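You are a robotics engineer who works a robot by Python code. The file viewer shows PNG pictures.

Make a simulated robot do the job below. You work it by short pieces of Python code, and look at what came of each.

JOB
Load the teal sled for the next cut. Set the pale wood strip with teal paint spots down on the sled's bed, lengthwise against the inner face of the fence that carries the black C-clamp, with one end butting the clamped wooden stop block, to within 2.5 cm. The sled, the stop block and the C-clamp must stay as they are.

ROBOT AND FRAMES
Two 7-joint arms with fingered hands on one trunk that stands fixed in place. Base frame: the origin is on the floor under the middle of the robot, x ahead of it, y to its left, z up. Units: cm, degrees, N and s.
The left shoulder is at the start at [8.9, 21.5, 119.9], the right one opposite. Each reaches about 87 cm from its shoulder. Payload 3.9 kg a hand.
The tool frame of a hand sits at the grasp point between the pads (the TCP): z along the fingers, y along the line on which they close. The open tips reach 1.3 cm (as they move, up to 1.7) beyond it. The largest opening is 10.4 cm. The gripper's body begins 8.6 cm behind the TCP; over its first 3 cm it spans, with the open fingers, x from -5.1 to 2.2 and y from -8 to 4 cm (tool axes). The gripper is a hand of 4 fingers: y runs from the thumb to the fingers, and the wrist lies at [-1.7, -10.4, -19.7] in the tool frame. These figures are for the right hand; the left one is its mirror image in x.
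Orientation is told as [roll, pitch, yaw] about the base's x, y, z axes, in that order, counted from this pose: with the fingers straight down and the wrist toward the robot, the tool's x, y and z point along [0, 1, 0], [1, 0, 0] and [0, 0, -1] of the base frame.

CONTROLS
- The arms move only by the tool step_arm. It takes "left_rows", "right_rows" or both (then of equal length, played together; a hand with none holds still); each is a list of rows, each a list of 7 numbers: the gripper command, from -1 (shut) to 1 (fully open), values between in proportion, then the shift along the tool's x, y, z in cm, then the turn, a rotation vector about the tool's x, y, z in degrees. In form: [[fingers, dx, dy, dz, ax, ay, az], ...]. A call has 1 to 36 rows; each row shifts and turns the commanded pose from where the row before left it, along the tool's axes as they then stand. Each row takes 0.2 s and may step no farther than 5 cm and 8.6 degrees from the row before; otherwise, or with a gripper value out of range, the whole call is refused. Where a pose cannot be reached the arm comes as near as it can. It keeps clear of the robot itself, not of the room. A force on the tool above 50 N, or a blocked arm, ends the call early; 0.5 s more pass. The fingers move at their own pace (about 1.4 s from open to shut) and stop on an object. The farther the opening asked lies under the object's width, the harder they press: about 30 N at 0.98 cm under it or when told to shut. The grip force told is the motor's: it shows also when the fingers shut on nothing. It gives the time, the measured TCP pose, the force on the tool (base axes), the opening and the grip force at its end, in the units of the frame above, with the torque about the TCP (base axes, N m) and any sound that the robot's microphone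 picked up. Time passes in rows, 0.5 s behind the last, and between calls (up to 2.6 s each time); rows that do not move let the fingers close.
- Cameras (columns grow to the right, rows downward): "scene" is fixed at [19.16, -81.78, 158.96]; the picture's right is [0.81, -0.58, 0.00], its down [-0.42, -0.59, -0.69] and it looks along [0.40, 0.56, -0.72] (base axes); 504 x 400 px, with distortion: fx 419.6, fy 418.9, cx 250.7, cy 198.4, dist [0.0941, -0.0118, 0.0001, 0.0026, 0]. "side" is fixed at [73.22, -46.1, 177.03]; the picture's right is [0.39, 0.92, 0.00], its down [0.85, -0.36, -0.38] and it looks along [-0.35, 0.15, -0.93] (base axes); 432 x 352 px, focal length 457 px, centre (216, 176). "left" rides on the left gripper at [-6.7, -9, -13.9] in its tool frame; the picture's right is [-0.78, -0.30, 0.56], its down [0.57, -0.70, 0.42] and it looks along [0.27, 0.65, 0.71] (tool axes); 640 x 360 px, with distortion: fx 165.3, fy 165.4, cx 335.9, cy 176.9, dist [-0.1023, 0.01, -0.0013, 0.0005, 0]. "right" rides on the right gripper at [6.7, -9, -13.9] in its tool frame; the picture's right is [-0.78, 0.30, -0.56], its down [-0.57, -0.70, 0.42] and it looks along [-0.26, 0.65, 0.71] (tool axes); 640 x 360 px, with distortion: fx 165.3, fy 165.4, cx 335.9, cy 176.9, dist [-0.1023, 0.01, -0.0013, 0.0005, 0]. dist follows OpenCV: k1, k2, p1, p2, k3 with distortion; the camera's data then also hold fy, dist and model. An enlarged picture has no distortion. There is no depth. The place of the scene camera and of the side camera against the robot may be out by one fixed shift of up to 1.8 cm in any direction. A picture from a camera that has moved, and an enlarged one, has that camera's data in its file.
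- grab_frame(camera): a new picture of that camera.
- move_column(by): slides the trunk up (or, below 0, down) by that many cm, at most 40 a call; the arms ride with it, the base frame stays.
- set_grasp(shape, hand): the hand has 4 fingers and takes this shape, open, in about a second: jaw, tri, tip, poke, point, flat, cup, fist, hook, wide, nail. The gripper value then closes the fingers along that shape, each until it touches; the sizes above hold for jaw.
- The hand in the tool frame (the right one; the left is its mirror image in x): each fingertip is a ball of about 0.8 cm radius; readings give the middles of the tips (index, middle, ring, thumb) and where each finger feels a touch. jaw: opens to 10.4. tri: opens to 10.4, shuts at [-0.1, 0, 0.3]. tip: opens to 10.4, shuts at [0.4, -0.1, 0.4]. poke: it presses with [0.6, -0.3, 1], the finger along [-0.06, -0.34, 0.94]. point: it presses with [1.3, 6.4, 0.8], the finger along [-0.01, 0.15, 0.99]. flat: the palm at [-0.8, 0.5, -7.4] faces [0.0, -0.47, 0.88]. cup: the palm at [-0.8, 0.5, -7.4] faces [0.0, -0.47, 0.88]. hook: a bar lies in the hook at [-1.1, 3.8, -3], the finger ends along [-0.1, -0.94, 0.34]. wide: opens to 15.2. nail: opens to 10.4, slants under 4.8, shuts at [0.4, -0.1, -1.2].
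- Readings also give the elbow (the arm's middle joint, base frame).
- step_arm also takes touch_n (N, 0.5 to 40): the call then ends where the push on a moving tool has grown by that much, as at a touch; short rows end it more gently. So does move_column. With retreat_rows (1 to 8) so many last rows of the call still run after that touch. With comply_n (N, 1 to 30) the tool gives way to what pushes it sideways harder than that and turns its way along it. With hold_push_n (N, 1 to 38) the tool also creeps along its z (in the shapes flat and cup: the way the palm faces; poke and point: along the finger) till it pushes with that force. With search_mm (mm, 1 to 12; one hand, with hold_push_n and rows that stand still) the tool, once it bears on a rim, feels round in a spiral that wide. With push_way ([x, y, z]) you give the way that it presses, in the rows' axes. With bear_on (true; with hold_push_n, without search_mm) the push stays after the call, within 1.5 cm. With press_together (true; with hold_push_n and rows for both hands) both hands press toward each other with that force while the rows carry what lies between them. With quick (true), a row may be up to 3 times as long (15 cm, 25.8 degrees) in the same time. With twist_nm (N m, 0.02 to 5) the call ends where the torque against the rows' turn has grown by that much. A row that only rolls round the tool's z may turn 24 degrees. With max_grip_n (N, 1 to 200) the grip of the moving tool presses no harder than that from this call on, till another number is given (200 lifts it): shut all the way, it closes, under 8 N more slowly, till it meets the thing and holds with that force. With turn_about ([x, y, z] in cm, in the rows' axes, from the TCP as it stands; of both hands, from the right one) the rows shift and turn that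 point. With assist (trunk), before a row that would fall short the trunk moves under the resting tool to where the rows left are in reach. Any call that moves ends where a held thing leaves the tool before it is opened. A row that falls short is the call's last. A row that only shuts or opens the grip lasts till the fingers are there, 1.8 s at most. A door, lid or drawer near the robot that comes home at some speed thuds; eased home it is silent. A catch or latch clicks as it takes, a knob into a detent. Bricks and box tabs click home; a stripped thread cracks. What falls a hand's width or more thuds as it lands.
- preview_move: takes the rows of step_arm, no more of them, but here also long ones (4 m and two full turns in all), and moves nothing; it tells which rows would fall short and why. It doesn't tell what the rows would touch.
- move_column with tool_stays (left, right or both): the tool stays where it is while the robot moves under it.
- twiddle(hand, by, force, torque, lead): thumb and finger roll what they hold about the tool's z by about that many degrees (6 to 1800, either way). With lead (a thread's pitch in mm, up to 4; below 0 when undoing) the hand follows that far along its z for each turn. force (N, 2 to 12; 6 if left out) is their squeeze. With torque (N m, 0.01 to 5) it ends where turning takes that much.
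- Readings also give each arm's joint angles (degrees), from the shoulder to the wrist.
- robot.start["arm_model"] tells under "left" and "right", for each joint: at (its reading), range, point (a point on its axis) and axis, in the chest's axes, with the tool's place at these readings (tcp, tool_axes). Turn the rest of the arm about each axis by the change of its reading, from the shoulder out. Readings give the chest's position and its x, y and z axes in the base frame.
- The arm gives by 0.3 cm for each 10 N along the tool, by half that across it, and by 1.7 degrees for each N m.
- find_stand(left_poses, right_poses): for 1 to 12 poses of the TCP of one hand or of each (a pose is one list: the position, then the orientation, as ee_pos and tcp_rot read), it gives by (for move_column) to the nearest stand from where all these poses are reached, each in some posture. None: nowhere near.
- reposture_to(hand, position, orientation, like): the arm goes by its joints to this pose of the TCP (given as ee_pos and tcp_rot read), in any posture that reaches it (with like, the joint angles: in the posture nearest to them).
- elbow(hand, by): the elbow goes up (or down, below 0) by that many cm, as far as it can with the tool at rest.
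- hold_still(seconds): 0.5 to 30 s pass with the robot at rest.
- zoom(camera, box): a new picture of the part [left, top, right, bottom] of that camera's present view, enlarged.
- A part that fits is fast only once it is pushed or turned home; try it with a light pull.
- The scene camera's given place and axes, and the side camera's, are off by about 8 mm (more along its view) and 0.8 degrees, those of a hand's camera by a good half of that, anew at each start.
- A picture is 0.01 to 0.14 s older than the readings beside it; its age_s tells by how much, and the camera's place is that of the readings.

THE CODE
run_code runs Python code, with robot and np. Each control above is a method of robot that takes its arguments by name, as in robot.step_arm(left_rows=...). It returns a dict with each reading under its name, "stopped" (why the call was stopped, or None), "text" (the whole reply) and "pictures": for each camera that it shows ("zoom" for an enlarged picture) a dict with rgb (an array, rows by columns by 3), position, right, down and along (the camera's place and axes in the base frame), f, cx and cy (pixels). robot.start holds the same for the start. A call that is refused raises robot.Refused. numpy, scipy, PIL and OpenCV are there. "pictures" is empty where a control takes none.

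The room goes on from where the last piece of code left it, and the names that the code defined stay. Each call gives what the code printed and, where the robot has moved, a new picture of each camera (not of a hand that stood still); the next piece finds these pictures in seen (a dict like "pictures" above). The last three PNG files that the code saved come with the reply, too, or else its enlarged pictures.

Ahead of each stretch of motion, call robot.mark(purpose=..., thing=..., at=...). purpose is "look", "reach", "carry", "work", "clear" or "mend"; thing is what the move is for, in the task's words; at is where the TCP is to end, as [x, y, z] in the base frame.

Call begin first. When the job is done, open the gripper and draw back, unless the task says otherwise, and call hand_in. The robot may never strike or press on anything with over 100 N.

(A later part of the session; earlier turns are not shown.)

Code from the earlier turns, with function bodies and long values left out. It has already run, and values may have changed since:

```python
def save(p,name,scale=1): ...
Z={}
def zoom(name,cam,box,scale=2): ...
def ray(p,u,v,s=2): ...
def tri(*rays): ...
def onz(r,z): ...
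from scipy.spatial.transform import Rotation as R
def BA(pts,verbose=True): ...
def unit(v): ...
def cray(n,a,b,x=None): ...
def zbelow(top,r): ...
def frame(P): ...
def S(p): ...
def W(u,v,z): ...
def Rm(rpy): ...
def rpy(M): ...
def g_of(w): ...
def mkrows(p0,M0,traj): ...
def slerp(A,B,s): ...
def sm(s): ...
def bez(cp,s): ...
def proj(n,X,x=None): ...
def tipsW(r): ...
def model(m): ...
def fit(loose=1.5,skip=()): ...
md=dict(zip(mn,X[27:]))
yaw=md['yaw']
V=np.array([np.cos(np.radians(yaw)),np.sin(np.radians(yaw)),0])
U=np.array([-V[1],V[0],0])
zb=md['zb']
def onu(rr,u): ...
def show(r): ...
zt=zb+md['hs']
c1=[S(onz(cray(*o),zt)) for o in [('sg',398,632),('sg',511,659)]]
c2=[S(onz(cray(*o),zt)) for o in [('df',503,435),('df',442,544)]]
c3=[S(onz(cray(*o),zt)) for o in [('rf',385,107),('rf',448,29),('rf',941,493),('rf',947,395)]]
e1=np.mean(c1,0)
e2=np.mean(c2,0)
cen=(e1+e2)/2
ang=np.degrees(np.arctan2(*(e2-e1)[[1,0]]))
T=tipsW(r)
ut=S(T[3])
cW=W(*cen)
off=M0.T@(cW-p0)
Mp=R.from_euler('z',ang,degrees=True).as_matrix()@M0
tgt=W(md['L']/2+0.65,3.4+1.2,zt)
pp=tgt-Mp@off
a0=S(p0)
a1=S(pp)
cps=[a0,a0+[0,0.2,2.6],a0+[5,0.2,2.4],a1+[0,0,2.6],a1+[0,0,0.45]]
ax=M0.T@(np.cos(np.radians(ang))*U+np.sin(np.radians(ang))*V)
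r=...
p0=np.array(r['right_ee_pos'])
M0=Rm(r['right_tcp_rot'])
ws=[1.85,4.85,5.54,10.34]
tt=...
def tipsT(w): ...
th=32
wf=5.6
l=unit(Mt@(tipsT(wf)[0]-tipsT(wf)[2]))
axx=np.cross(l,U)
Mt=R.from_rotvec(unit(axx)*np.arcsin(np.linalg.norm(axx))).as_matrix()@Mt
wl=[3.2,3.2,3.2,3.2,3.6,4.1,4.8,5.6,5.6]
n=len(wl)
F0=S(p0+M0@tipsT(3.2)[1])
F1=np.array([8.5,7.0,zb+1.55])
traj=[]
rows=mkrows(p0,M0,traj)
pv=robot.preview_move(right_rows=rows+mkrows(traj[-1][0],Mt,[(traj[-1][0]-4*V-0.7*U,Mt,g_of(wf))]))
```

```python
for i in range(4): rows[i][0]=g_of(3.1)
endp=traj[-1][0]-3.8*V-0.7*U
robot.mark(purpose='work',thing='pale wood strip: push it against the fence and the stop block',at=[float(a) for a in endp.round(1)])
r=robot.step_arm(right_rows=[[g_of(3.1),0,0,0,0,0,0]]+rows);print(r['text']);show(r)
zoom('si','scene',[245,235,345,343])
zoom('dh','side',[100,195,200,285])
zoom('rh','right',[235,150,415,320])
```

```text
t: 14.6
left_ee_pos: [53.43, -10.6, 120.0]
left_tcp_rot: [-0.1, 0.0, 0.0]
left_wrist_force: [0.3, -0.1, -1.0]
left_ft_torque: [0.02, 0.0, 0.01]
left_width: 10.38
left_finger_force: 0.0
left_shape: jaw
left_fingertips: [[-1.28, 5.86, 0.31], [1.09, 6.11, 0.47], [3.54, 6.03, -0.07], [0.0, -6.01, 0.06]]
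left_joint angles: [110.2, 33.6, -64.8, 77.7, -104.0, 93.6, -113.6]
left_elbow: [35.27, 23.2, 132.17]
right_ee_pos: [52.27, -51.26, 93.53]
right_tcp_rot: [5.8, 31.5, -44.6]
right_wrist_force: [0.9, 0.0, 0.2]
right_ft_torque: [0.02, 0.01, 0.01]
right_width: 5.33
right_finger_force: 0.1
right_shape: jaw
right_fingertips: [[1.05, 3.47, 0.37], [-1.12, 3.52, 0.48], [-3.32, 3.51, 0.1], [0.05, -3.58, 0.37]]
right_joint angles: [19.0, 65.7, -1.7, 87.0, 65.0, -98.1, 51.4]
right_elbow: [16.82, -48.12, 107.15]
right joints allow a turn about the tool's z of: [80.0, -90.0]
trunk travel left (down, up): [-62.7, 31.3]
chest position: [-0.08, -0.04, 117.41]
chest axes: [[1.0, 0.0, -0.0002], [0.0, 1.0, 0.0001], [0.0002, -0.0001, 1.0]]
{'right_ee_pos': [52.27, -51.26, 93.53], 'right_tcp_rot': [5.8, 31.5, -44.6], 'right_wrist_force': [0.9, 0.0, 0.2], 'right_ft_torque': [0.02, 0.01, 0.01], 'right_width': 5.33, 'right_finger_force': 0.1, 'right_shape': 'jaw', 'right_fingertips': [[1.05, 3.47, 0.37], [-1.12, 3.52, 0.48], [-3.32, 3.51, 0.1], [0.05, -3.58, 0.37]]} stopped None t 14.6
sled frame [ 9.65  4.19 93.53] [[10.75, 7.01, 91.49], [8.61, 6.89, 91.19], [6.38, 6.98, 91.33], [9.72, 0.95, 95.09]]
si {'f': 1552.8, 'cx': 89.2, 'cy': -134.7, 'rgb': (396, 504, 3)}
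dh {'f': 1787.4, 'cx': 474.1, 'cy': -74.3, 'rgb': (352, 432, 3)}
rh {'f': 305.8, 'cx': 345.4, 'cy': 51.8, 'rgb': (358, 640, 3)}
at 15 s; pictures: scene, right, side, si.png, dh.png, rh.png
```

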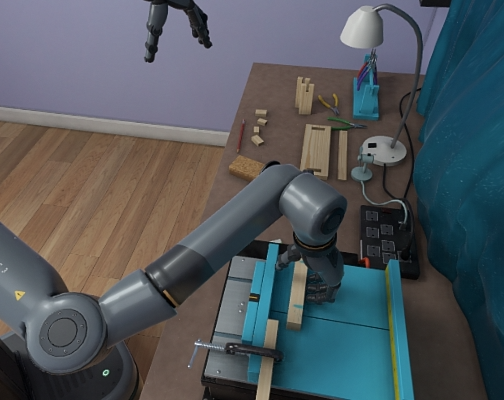

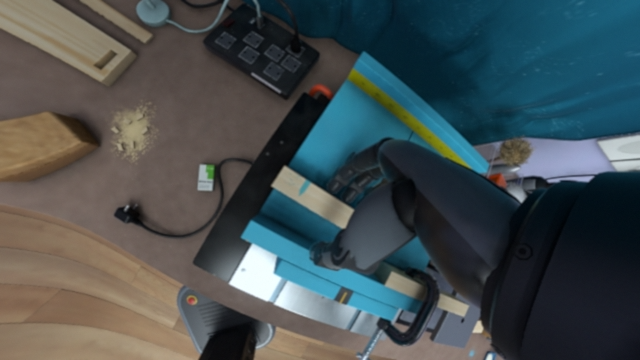

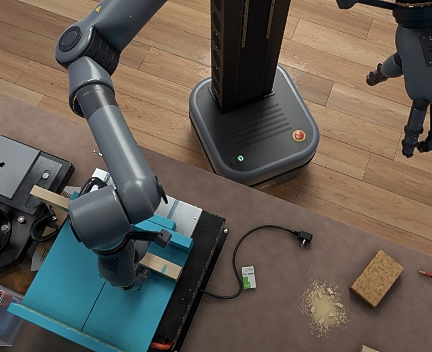

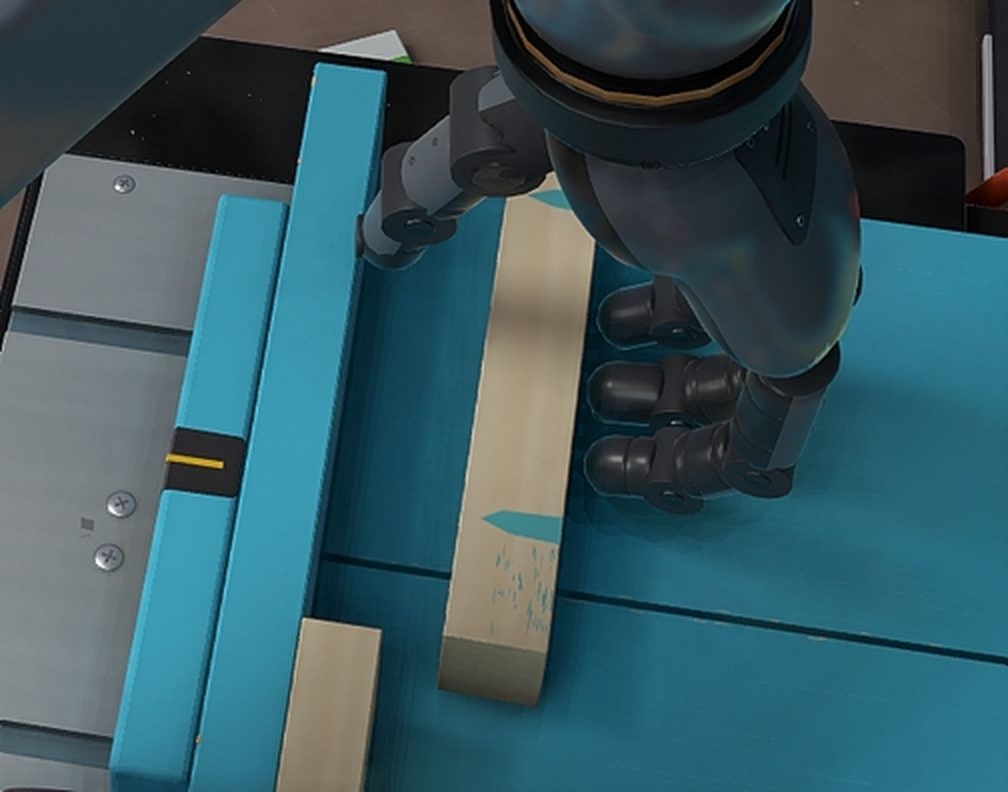

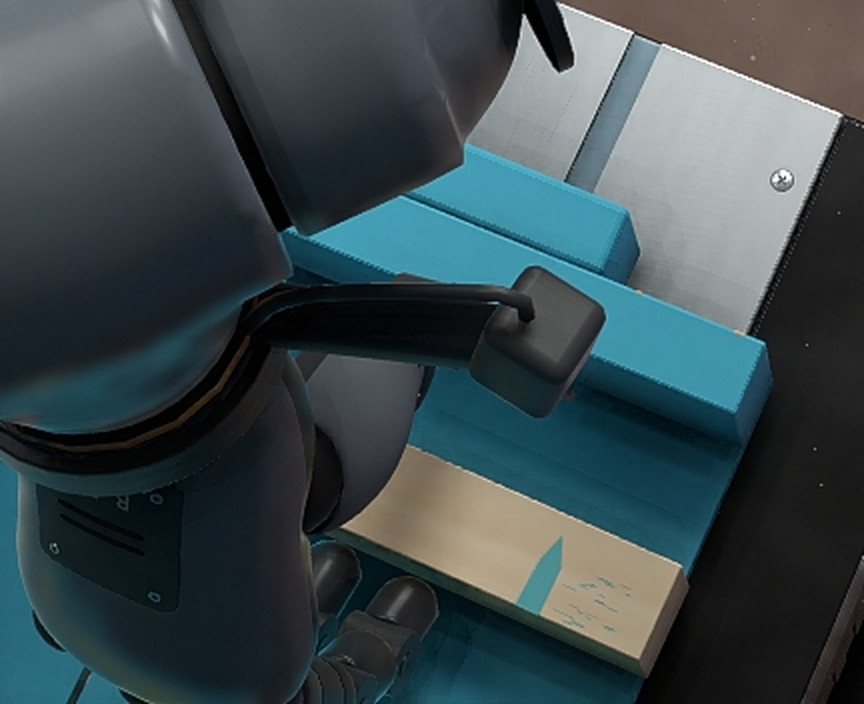

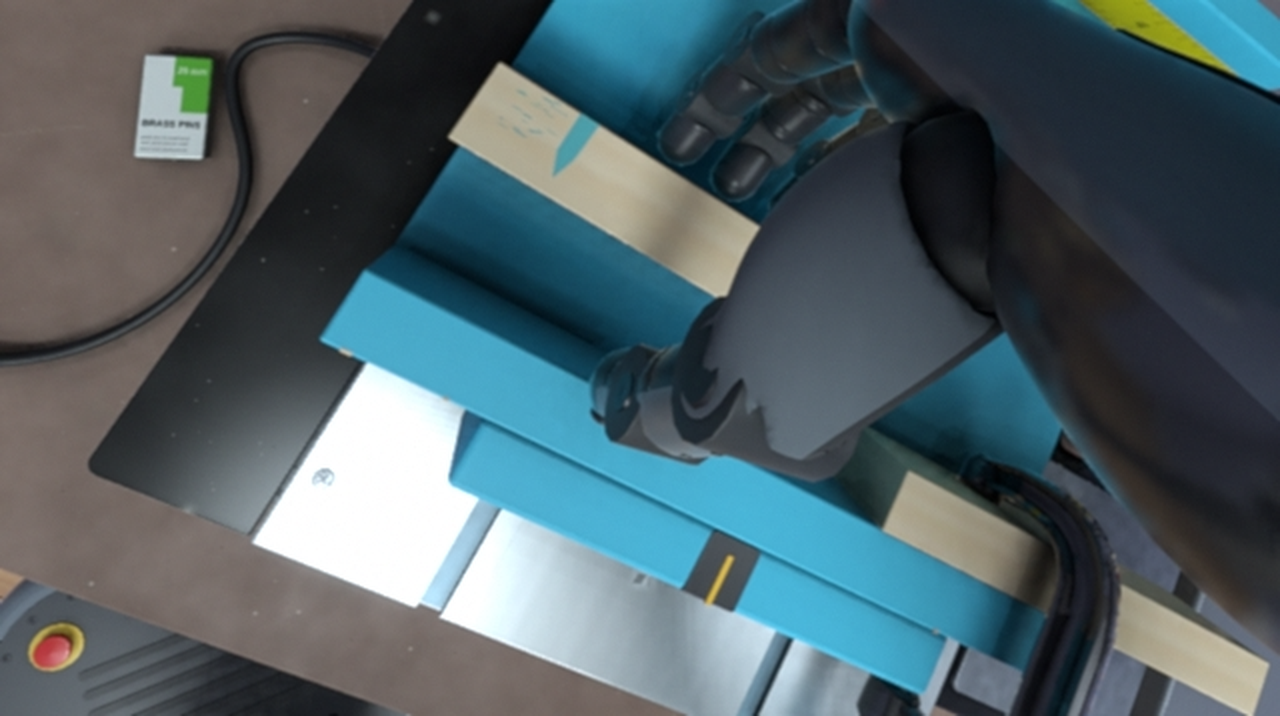

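```python
def rel_rows(M,path,g):
    rows=[];prev=np.zeros(3)
    for q in path:
        q=np.array(q,float);d=q-prev;prev=q
        w=d[0]*U+d[1]*V+np.array([0,0,d[2]])
        rows.append([g]+[float(a) for a in M.T@w]+[0,0,0])
    return rows
Mc=Rm(r['right_tcp_rot'])
path=[(0,-0.15,-0.2),(0,-0.45,-0.3),(-0.02,-0.9,-0.3),(-0.05,-1.38,-0.3),(-0.1,-1.86,-0.3),(-0.2,-2.32,-0.3),(-0.33,-2.72,-0.3),(-0.45,-3.02,-0.3),(-0.53,-3.2,-0.3)]
r=robot.step_arm(right_rows=rel_rows(Mc,path,g_of(wf)),touch_n=3);print(r['text']);show(r)
zoom('sj','scene',[235,235,335,343])
zoom('di','side',[130,205,210,280])
zoom('ri','right',[235,150,415,320])
```

```text
t: 16.8
left_ee_pos: [53.41, -10.62, 120.0]
left_tcp_rot: [-0.1, 0.0, 0.0]
left_wrist_force: [-0.1, 0.1, -0.2]
left_ft_torque: [0.02, 0.03, 0.0]
left_width: 10.38
left_finger_force: 0.0
left_shape: jaw
left_fingertips: [[-1.28, 5.86, 0.31], [1.09, 6.11, 0.47], [3.54, 6.03, -0.07], [0.0, -6.01, 0.06]]
left_joint angles: [110.2, 33.5, -64.8, 77.7, -104.0, 93.6, -113.6]
left_elbow: [35.27, 23.2, 132.17]
right_ee_pos: [49.54, -49.31, 93.13]
right_tcp_rot: [5.9, 31.8, -44.6]
right_wrist_force: [0.7, 0.5, -0.4]
right_ft_torque: [-0.01, 0.0, 0.03]
right_width: 5.33
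right_finger_force: 0.1
right_shape: jaw
right_fingertips: [[1.05, 3.47, 0.37], [-1.05, 3.6, 0.41], [-3.33, 3.55, 0.15], [0.05, -3.58, 0.37]]
right_joint angles: [11.0, 65.8, 3.4, 96.0, 65.9, -99.0, 55.2]
right_elbow: [13.84, -48.4, 106.44]
right joints allow a turn about the tool's z of: [100.0, -110.0]
trunk travel left (down, up): [-62.7, 31.3]
chest position: [-0.09, -0.05, 117.41]
chest axes: [[1.0, 0.0, -0.0001], [0.0, 1.0, 0.0002], [0.0001, -0.0002, 1.0]]
{'right_ee_pos': [49.54, -49.31, 93.13], 'right_tcp_rot': [5.9, 31.8, -44.6], 'right_wrist_force': [0.7, 0.5, -0.4], 'right_ft_torque': [-0.01, 0.0, 0.03], 'right_width': 5.33, 'right_finger_force': 0.1, 'right_shape': 'jaw', 'right_fingertips': [[1.05, 3.47, 0.37], [-1.05, 3.6, 0.41], [-3.33, 3.55, 0.15], [0.05, -3.58, 0.37]]} stopped None t 16.8
sled frame [ 9.1   0.88 93.13] [[10.2, 3.69, 91.08], [8.12, 3.68, 90.79], [5.82, 3.66, 90.84], [9.17, -2.35, 94.71]]
sj {'f': 1553.9, 'cx': 125.8, 'cy': -135.1, 'rgb': (396, 504, 3)}
di {'f': 2144.9, 'cx': 431.9, 'cy': -136.1, 'rgb': (352, 432, 3)}
ri {'f': 305.8, 'cx': 345.4, 'cy': 51.8, 'rgb': (358, 640, 3)}
at 17 s; pictures: scene, right, side, sj.png, di.png, ri.png
```

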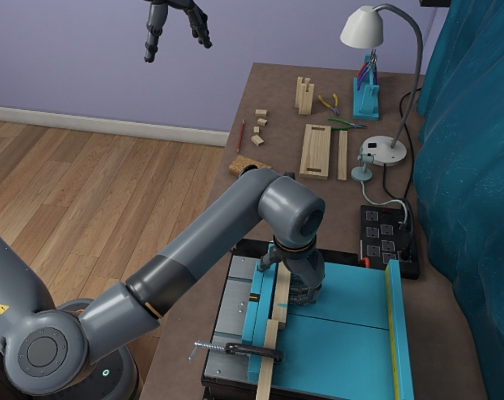

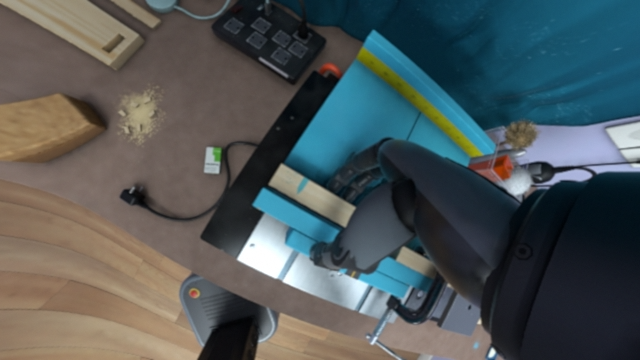

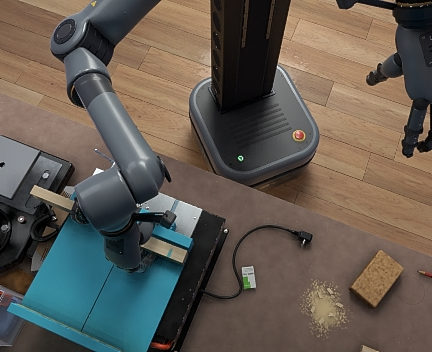

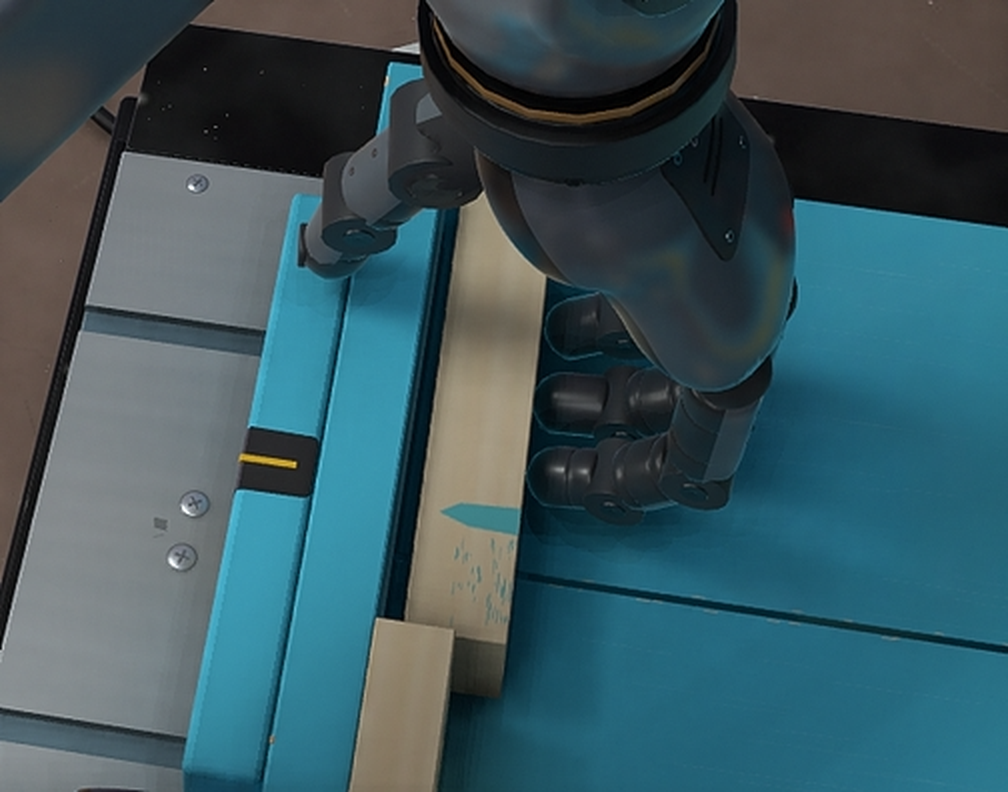

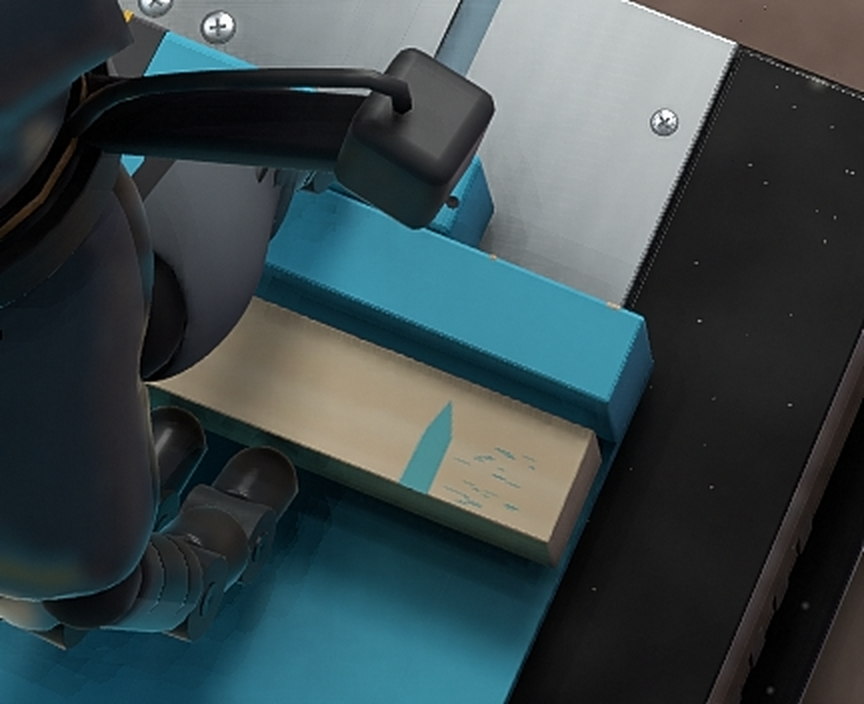

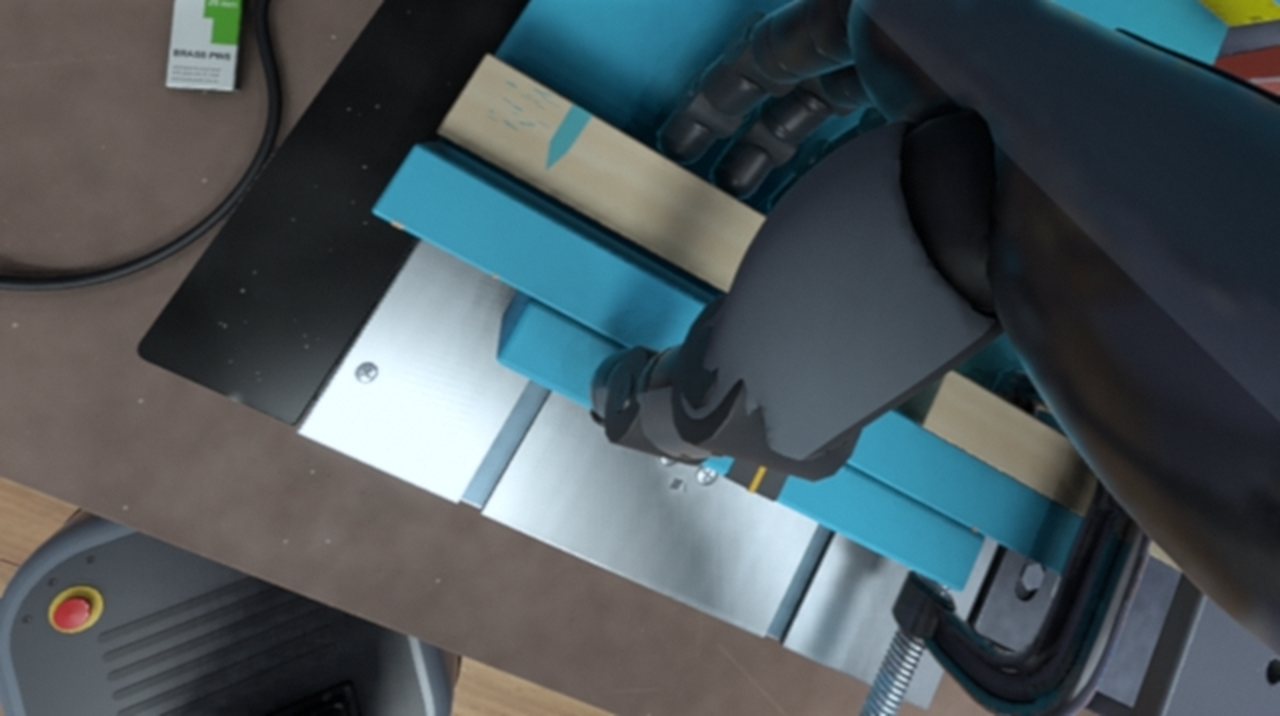

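```python
print([S(onz(cray(*o),zt)).round(2) for o in [('sj',505,644),('sj',406,615),('di',593,431),('di',548,543),('ri',437,132),('ri',488,54)]])
print('sled',[S(onz(cray(*o),zb+md['hk'])).round(2) for o in [('sj',376,618),('sj',455,629),('ri',922,425)]],[S(onz(cray(*o),zb+md['hf'])).round(2) for o in [('di',608,401),('di',643,316),('ri',416,145)]])
```

```text
[array([ 0.4 ,  3.  , 92.09]), array([ 0.76,  0.64, 92.09]), array([16.07,  0.46, 92.09]), array([16.14,  2.87, 92.09]), array([16.13,  0.61, 92.09]), array([16.15,  3.01, 92.09])]
sled [array([-1.000e-02,  1.000e-02,  9.316e+01]), array([1.000e-02, 1.840e+00, 9.316e+01]), array([ 0.15,  0.23, 93.16])] [array([ 1.624e+01, -3.000e-02,  9.304e+01]), array([16.2 , -1.88, 93.04]), array([16.26,  0.17, 93.04])]
at 17 s; pictures: none, as the robot has not moved
```

```python
path=[(-0.11,-0.11,0),(-0.22,-0.22,0),(-0.32,-0.32,0),(-0.41,-0.41,0),(-0.48,-0.49,0),(-0.53,-0.56,0),(-0.56,-0.62,0),(-0.57,-0.66,0)]
r=robot.step_arm(right_rows=rel_rows(Mc,path,g_of(wf)),touch_n=1.5);print(r['text']);show(r)
zoom('sk','scene',[235,235,335,343])
zoom('dj','side',[130,205,210,280])
zoom('rj','right',[235,150,415,320])
```

```text
t: 19.0
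left_ee_pos: [53.43, -10.63, 119.99]
left_tcp_rot: [-0.1, 0.0, 0.0]
left_wrist_force: [0.0, -0.3, 0.8]
left_ft_torque: [0.0, 0.02, 0.01]
left_width: 10.38
left_finger_force: 0.1
left_shape: jaw
left_fingertips: [[-1.28, 5.86, 0.31], [1.09, 6.11, 0.47], [3.54, 6.03, -0.07], [0.0, -6.01, 0.06]]
left_joint angles: [110.2, 33.5, -64.8, 77.7, -104.0, 93.6, -113.6]
left_elbow: [35.27, 23.2, 132.17]
right_ee_pos: [48.69, -49.28, 93.2]
right_tcp_rot: [5.9, 31.9, -44.6]
right_wrist_force: [0.9, 0.0, 0.0]
right_ft_torque: [-0.01, -0.02, 0.0]
right_width: 5.59
right_finger_force: 0.0
right_shape: jaw
right_fingertips: [[1.09, 3.57, 0.45], [-1.05, 3.6, 0.41], [-3.33, 3.55, 0.15], [-0.01, -3.7, 0.35]]
right_touch: [-, [-1.11, 3.0, 0.81], -, -]
right_joint angles: [8.8, 65.9, 5.1, 97.8, 66.2, -99.2, 55.6]
right_elbow: [13.29, -48.46, 106.43]
right joints allow a turn about the tool's z of: [100.0, -110.0]
trunk travel left (down, up): [-62.7, 31.3]
chest position: [-0.07, -0.06, 117.41]
chest axes: [[1.0, 0.0, -0.0002], [0.0, 1.0, 0.0003], [0.0002, -0.0003, 1.0]]
stopped in row 8 (right hand): the force on the tool changed by as much as was asked; the commanded pose now lies on the row's line, as far along as the tool got
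{'right_ee_pos': [48.69, -49.28, 93.2], 'right_tcp_rot': [5.9, 31.9, -44.6], 'right_wrist_force': [0.9, 0.0, 0.0], 'right_ft_torque': [-0.01, -0.02, 0.0], 'right_width': 5.59, 'right_finger_force': 0.0, 'right_shape': 'jaw', 'right_fingertips': [[1.09, 3.57, 0.45], [-1.05, 3.6, 0.41], [-3.33, 3.55, 0.15], [-0.01, -3.7, 0.35]], 'right_touch': [None, [-1.11, 3.0, 0.81], None, None]} stopped stopped in row 8 (right hand): the force on the tool changed by as much as was asked; the commanded pose now lies on the row's line, as far along as the tool got t 19.0
sled frame [ 8.52  0.26 93.2 ] [[9.67, 3.11, 91.03], [7.54, 3.05, 90.86], [5.25, 3.04, 90.91], [8.53, -3.06, 94.86]]
sk {'f': 1553.9, 'cx': 125.8, 'cy': -135.1, 'rgb': (396, 504, 3)}
dj {'f': 2144.9, 'cx': 431.9, 'cy': -136.1, 'rgb': (352, 432, 3)}
rj {'f': 305.8, 'cx': 345.4, 'cy': 51.8, 'rgb': (358, 640, 3)}
at 19 s; pictures: scene, right, side, sk.png, dj.png, rj.png
```

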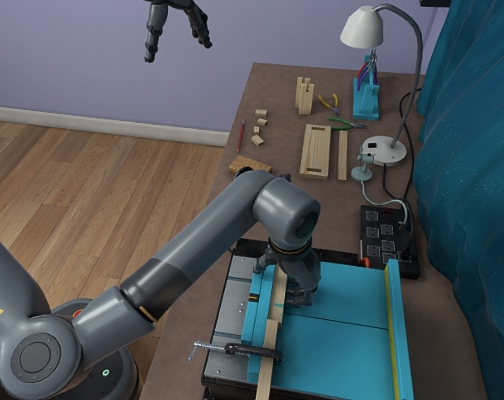

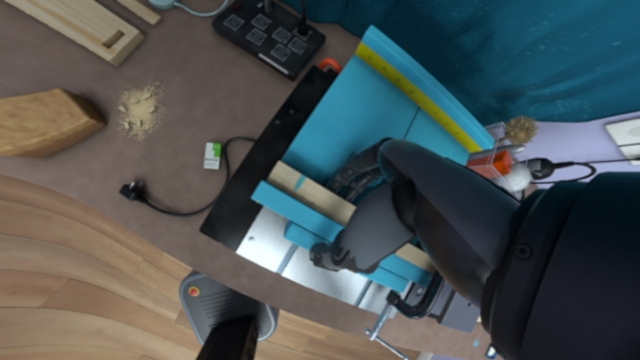

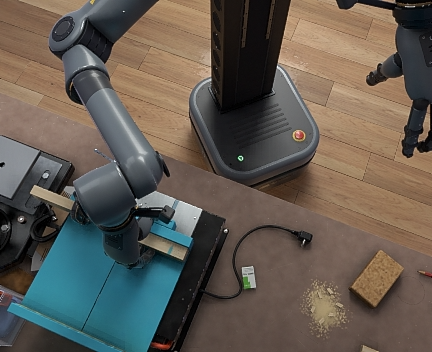

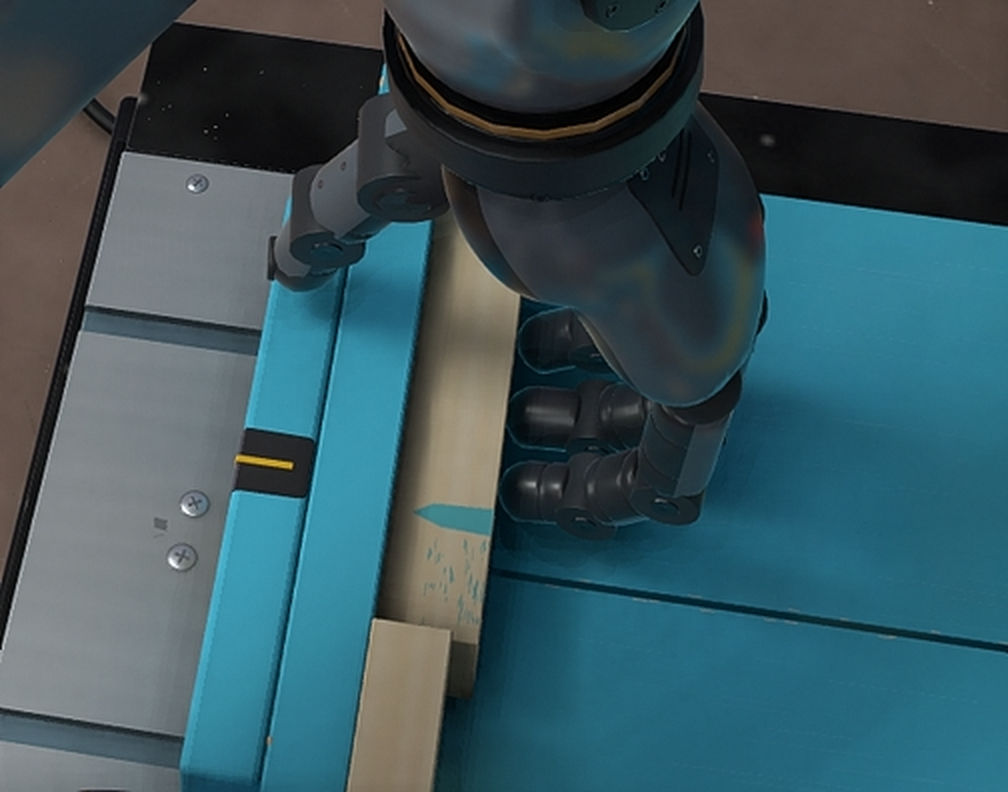

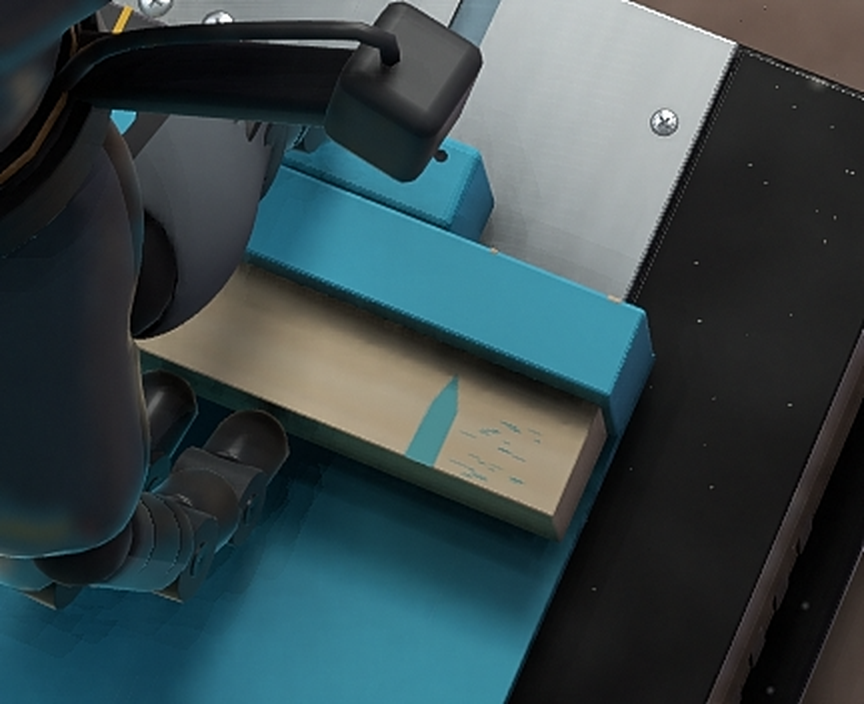

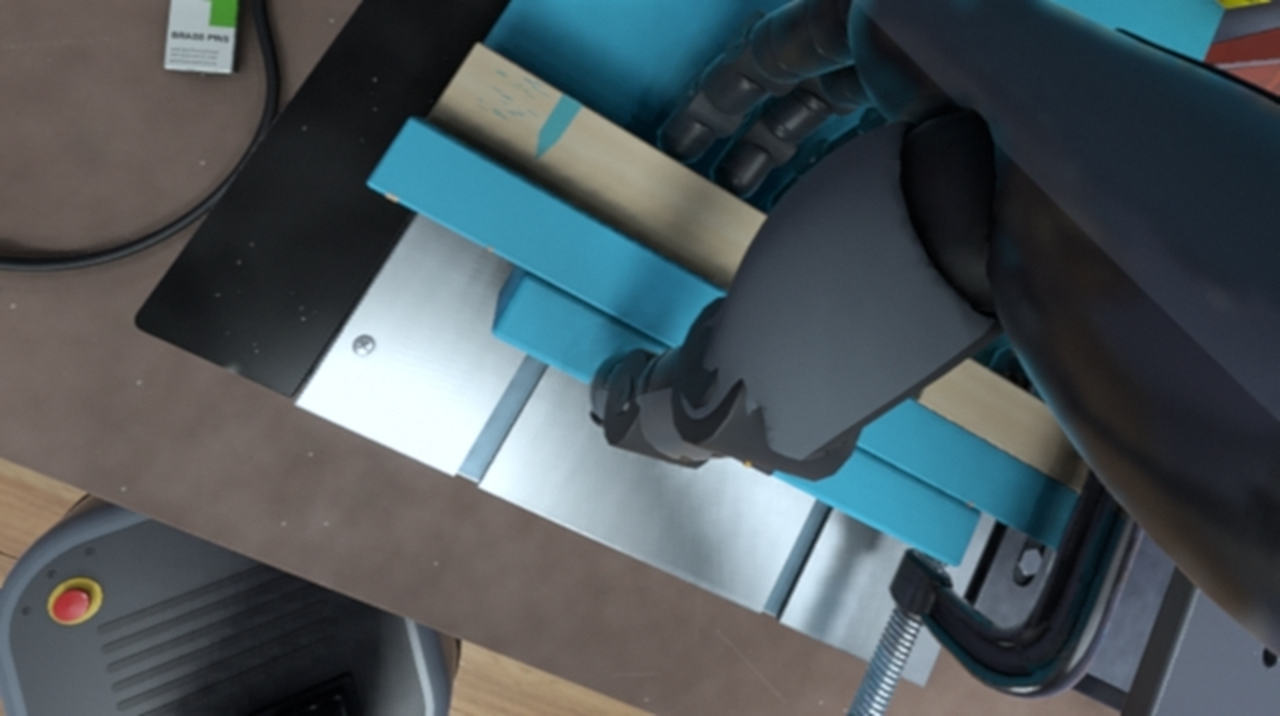

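```python
print([S(onz(cray(*o),zt)).round(2) for o in [('sk',477,645),('dj',598,405),('dj',553,516),('rj',478,43)]])
print('sled',[S(onz(cray(*o),zb+md['hk'])).round(2) for o in [('sk',372,618),('sk',451,629)]],[S(onz(cray(*o),zb+md['hf'])).round(2) for o in [('dj',609,395),('dj',644,309),('rj',412,117)]])
```

```text
[array([ 0.27,  2.37, 92.09]), array([ 1.595e+01, -6.000e-02,  9.209e+01]), array([16.01,  2.33, 92.09]), array([15.98,  2.45, 92.09])]
sled [array([-2.000e-02, -8.000e-02,  9.316e+01]), array([-0.  ,  1.74, 93.16])] [array([16.21, -0.15, 93.04]), array([16.16, -2.02, 93.04]), array([1.616e+01, 4.000e-02, 9.304e+01])]
at 19 s; pictures: none, as the robot has not moved
```

```python
p0=np.array(r['right_ee_pos']);M0=Rm(r['right_tcp_rot']);a0=S(p0)
a1=np.array([7.5,-8,107]);M1=Rm([0,10,yaw])
cps=[a0,a0+[0,2.0,1.0],a0+[0,1.0,9],a1+[0,3,0],a1]
n=11
traj=[]
for i in range(1,n+1):
    s=sm(i/n)
    traj.append((W(*bez(cps,s)),slerp(M0,M1,sm(max(0,(i-3)/(n-3)))),g_of(wf if i<=4 else min(10.4,wf+0.8*(i-4)))))
for q,N,g in traj:
    tw=[S(q+N@t) for t in tipsT((g+1)*5.2)];print(S(q).round(1),tw[1].round(1),tw[3].round(1))
robot.mark(purpose='clear',thing='pale wood strip with teal paint spots',at=[float(a) for a in W(*a1).round(1)])
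r=robot.step_arm(right_rows=mkrows(p0,M0,traj));print(r['text']);show(r)
zoom('sl','scene',[200,235,360,400])
zoom('dk','side',[60,175,210,290])
zoom('rk','right',[200,110,400,290])
```

```text
[ 8.5  0.4 93.3] [ 7.5  3.3 91. ] [ 8.6 -2.8 95. ]
[ 8.5  0.8 93.8] [ 7.5  3.7 91.5] [ 8.6 -2.4 95.5]
[ 8.5  1.1 95.1] [ 7.5  3.9 92.7] [ 8.6 -2.1 96.8]
[ 8.4  0.9 97.2] [ 7.4  3.8 94.9] [ 8.5 -2.4 98.8]
[ 8.3  0.  99.8] [ 7.3  3.3 97.4] [  8.4  -3.6 101.5]
[  8.1  -1.5 102.4] [  7.    2.3 100.1] [  8.1  -5.6 104.1]
[  7.9  -3.5 104.6] [  6.8   0.9 102.5] [  7.9  -8.  106.2]
[  7.7  -5.4 106.1] [  6.6  -0.5 104.2] [  7.7 -10.3 107.5]
[  7.5  -6.8 106.8] [  6.4  -1.5 105.1] [  7.5 -12.2 108. ]
[  7.5  -7.7 107. ] [  6.4  -1.9 105.5] [  7.5 -13.5 108. ]
[  7.5  -8.  107. ] [  6.4  -2.2 105.6] [  7.5 -13.8 108. ]
t: 21.6
left_ee_pos: [53.42, -10.62, 120.0]
left_tcp_rot: [-0.1, 0.0, 0.0]
left_wrist_force: [-0.5, 0.4, -0.6]
left_ft_torque: [0.01, 0.02, 0.04]
left_width: 10.38
left_finger_force: 0.2
left_shape: jaw
left_fingertips: [[-1.28, 5.86, 0.31], [1.09, 6.11, 0.47], [3.54, 6.03, -0.07], [0.0, -6.01, 0.06]]
left_joint angles: [110.1, 33.5, -64.8, 77.8, -104.1, 93.5, -113.5]
left_elbow: [35.29, 23.67, 132.42]
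right_ee_pos: [42.22, -44.27, 107.05]
right_tcp_rot: [0.1, 9.9, -45.1]
right_wrist_force: [-0.1, 0.0, -0.1]
right_ft_torque: [0.02, 0.03, -0.01]
right_width: 10.12
right_finger_force: 0.0
right_shape: jaw
right_fingertips: [[1.21, 5.93, 0.25], [-1.1, 5.91, 0.37], [-3.5, 5.98, -0.01], [0.03, -6.01, 0.12]]
right_joint angles: [-15.3, 79.4, 33.1, 132.2, 67.7, -102.9, 71.6]
right_elbow: [5.39, -51.27, 113.85]
right joints allow a turn about the tool's z of: [120.0, -150.0]
trunk travel left (down, up): [-62.7, 31.3]
chest position: [-0.08, -0.05, 117.46]
chest axes: [[1.0, 0.0, -0.0002], [0.0, 1.0, 0.0002], [0.0002, -0.0002, 1.0]]
{'right_ee_pos': [42.22, -44.27, 107.05], 'right_tcp_rot': [0.1, 9.9, -45.1], 'right_wrist_force': [-0.1, 0.0, -0.1], 'right_ft_torque': [0.02, 0.03, -0.01], 'right_width': 10.12, 'right_finger_force': 0.0, 'right_shape': 'jaw', 'right_fingertips': [[1.21, 5.93, 0.25], [-1.1, 5.91, 0.37], [-3.5, 5.98, -0.01], [0.03, -6.01, 0.12]]} stopped None t 21.6
sled frame [  7.49  -7.86 107.05] [[8.69, -2.05, 105.79], [6.38, -2.1, 105.67], [3.98, -1.97, 106.03], [7.54, -13.8, 107.97]]
sl {'f': 1028.7, 'cx': 181.2, 'cy': -89.3, 'rgb': (396, 504, 3)}
dk {'f': 1316.2, 'cx': 449.3, 'cy': 13.3, 'rgb': (352, 432, 3)}
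rk {'f': 289.0, 'cx': 397.5, 'cy': 128.5, 'rgb': (358, 640, 3)}
at 22 s; pictures: scene, right, side, sl.png, dk.png, rk.png
```

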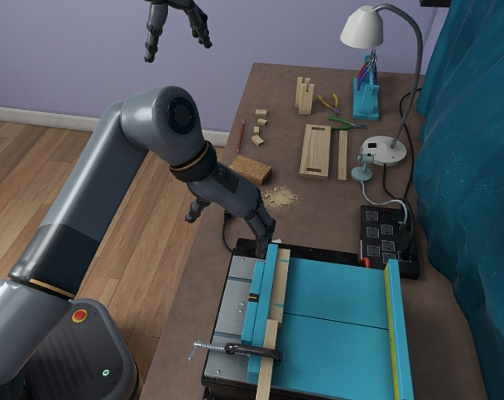

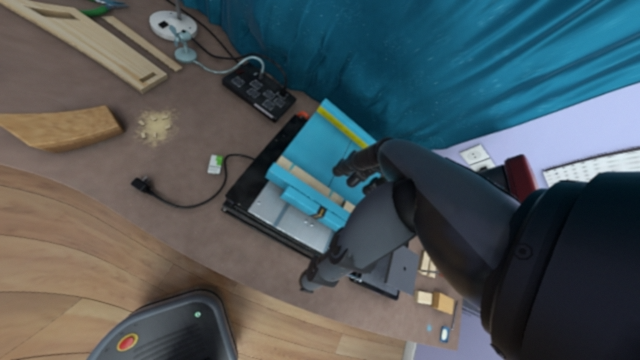

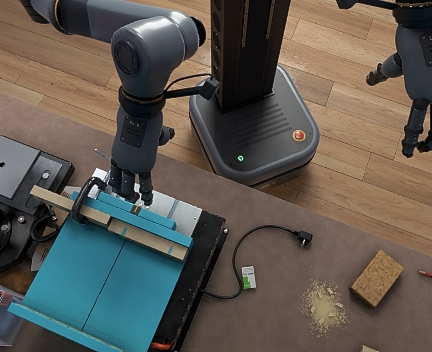

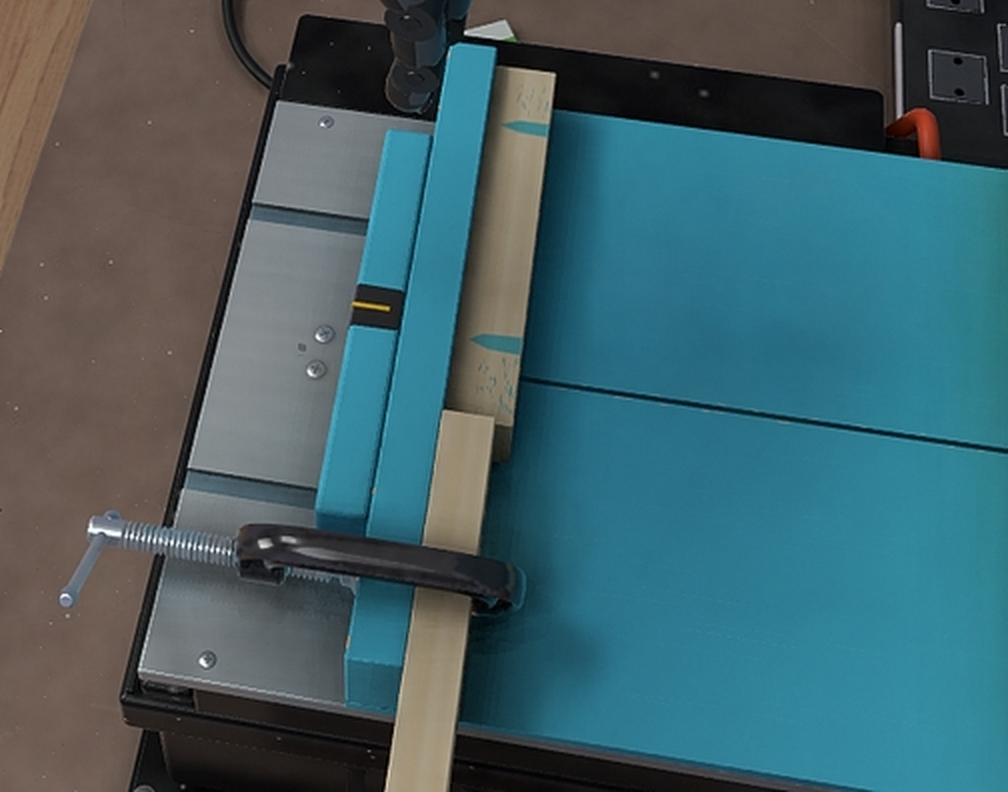

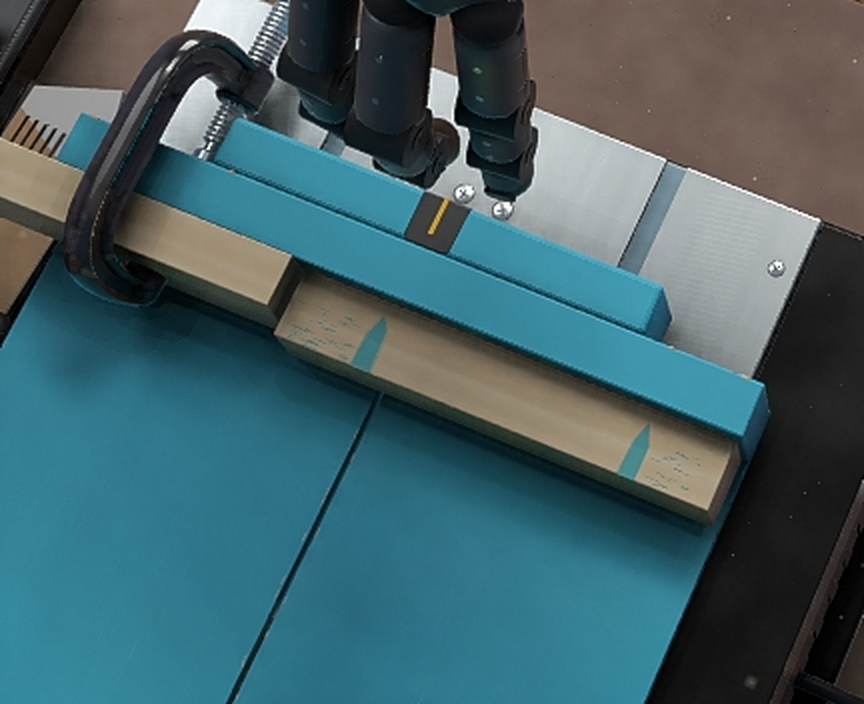

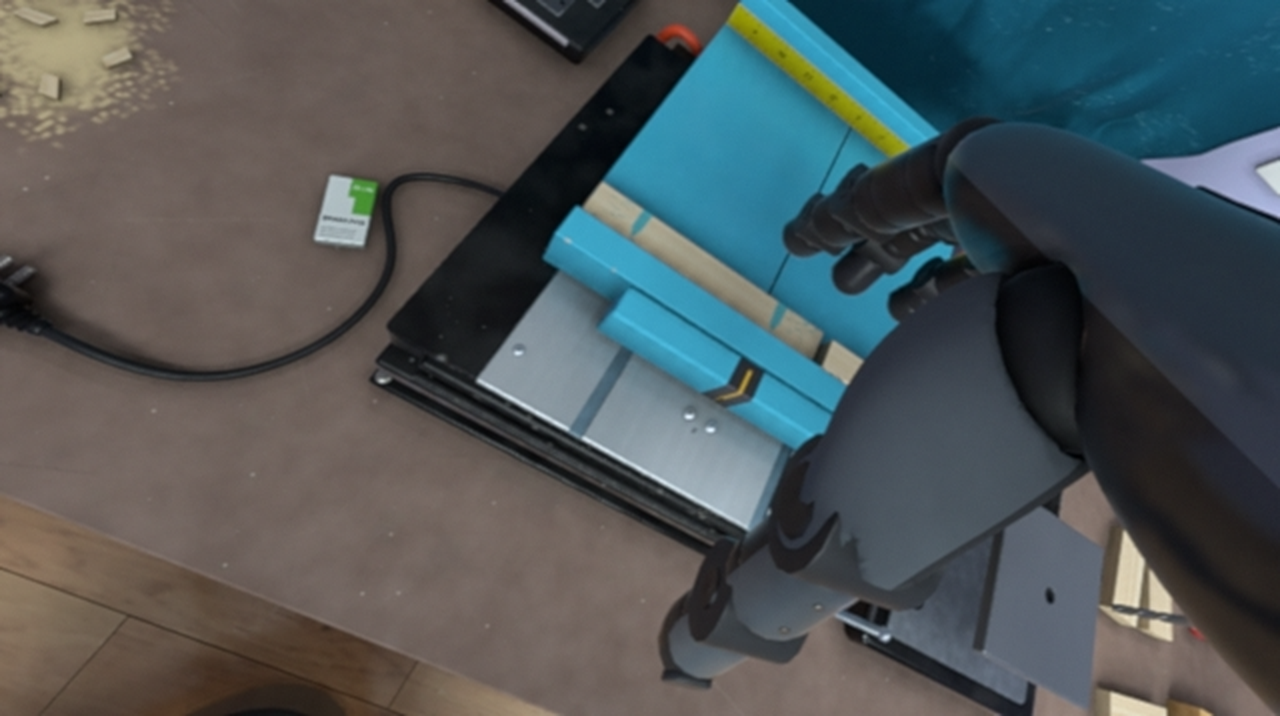

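```python
zoom('sm','scene',[200,235,360,400])
zoom('dl','side',[60,175,210,290])
for a,b,nm in [((513,427),(275,333),'strip end at stop'),((556,73),(704,513),'strip far end'),((494,417),(268,305),'stop corner'),((496,47),(742,434),'fence end')]:
    print(nm,S(tri(cray('sm',*a),cray('dl',*b))[0]).round(2))
print(np.abs(Z['sm']['rgb'].astype(float)-Z['sl']['rgb']).mean(),np.abs(Z['dl']['rgb'].astype(float)-Z['dk']['rgb']).mean())
```

```text
sm {'f': 1028.7, 'cx': 181.2, 'cy': -89.3, 'rgb': (396, 504, 3)}
dl {'f': 1316.2, 'cx': 449.3, 'cy': 13.3, 'rgb': (352, 432, 3)}
strip end at stop [ 0.3   2.37 92.09]
strip far end [15.94  2.41 92.16]
stop corner [-0.    1.73 93.14]
fence end [16.17 -0.18 93.08]
0.7960708273208273 0.7962568392255892
at 22 s; pictures: sm.png, dl.png
```

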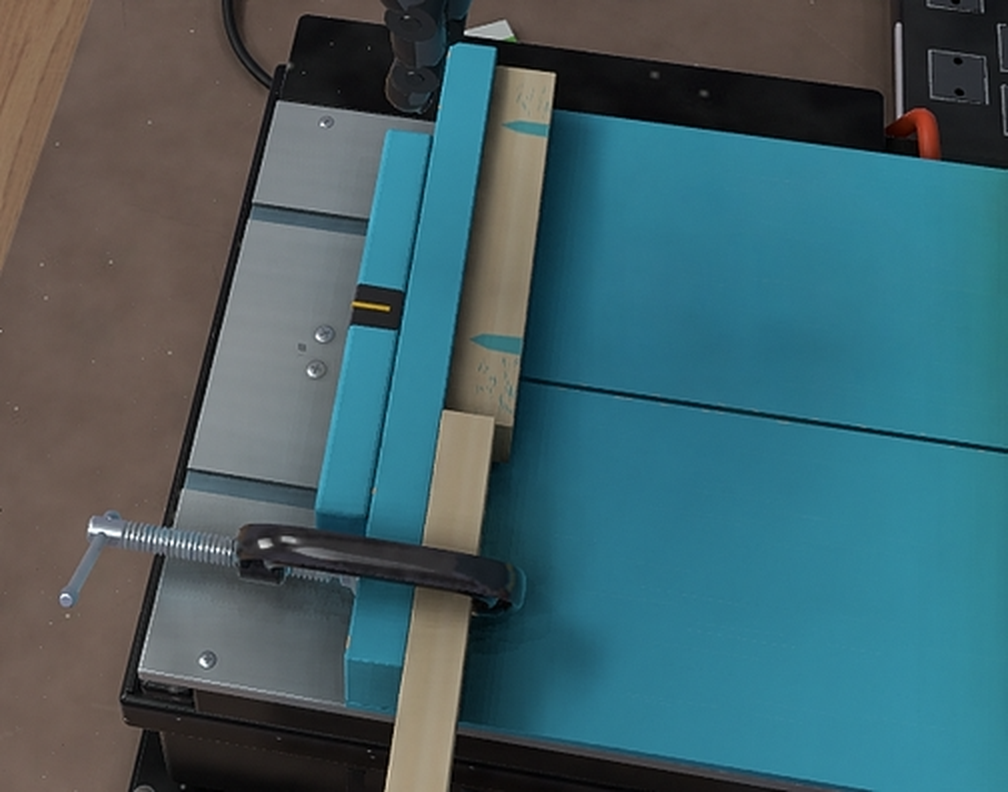

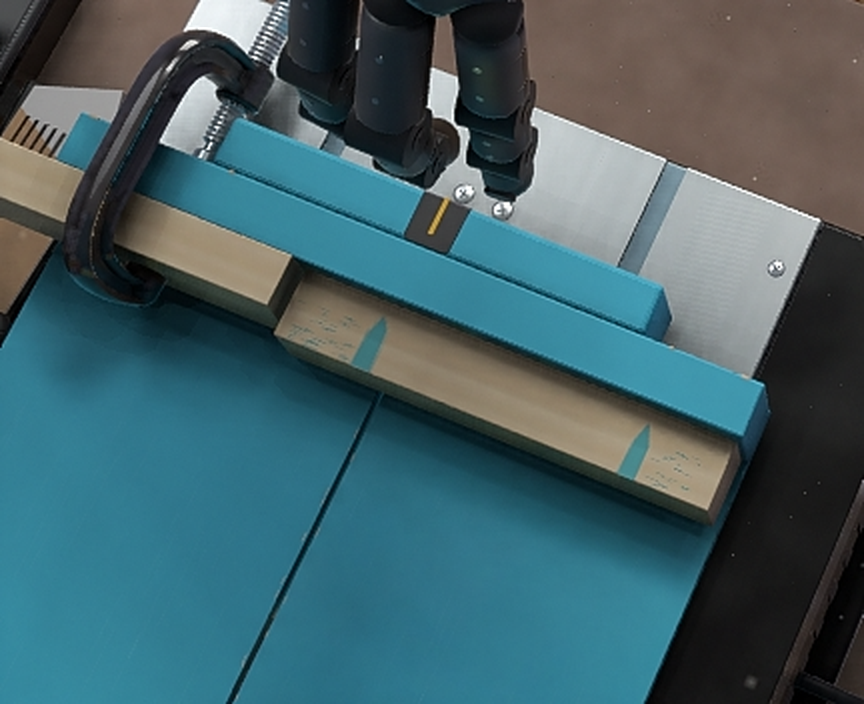

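Request:
hand_in()

```text
Handed in.
```

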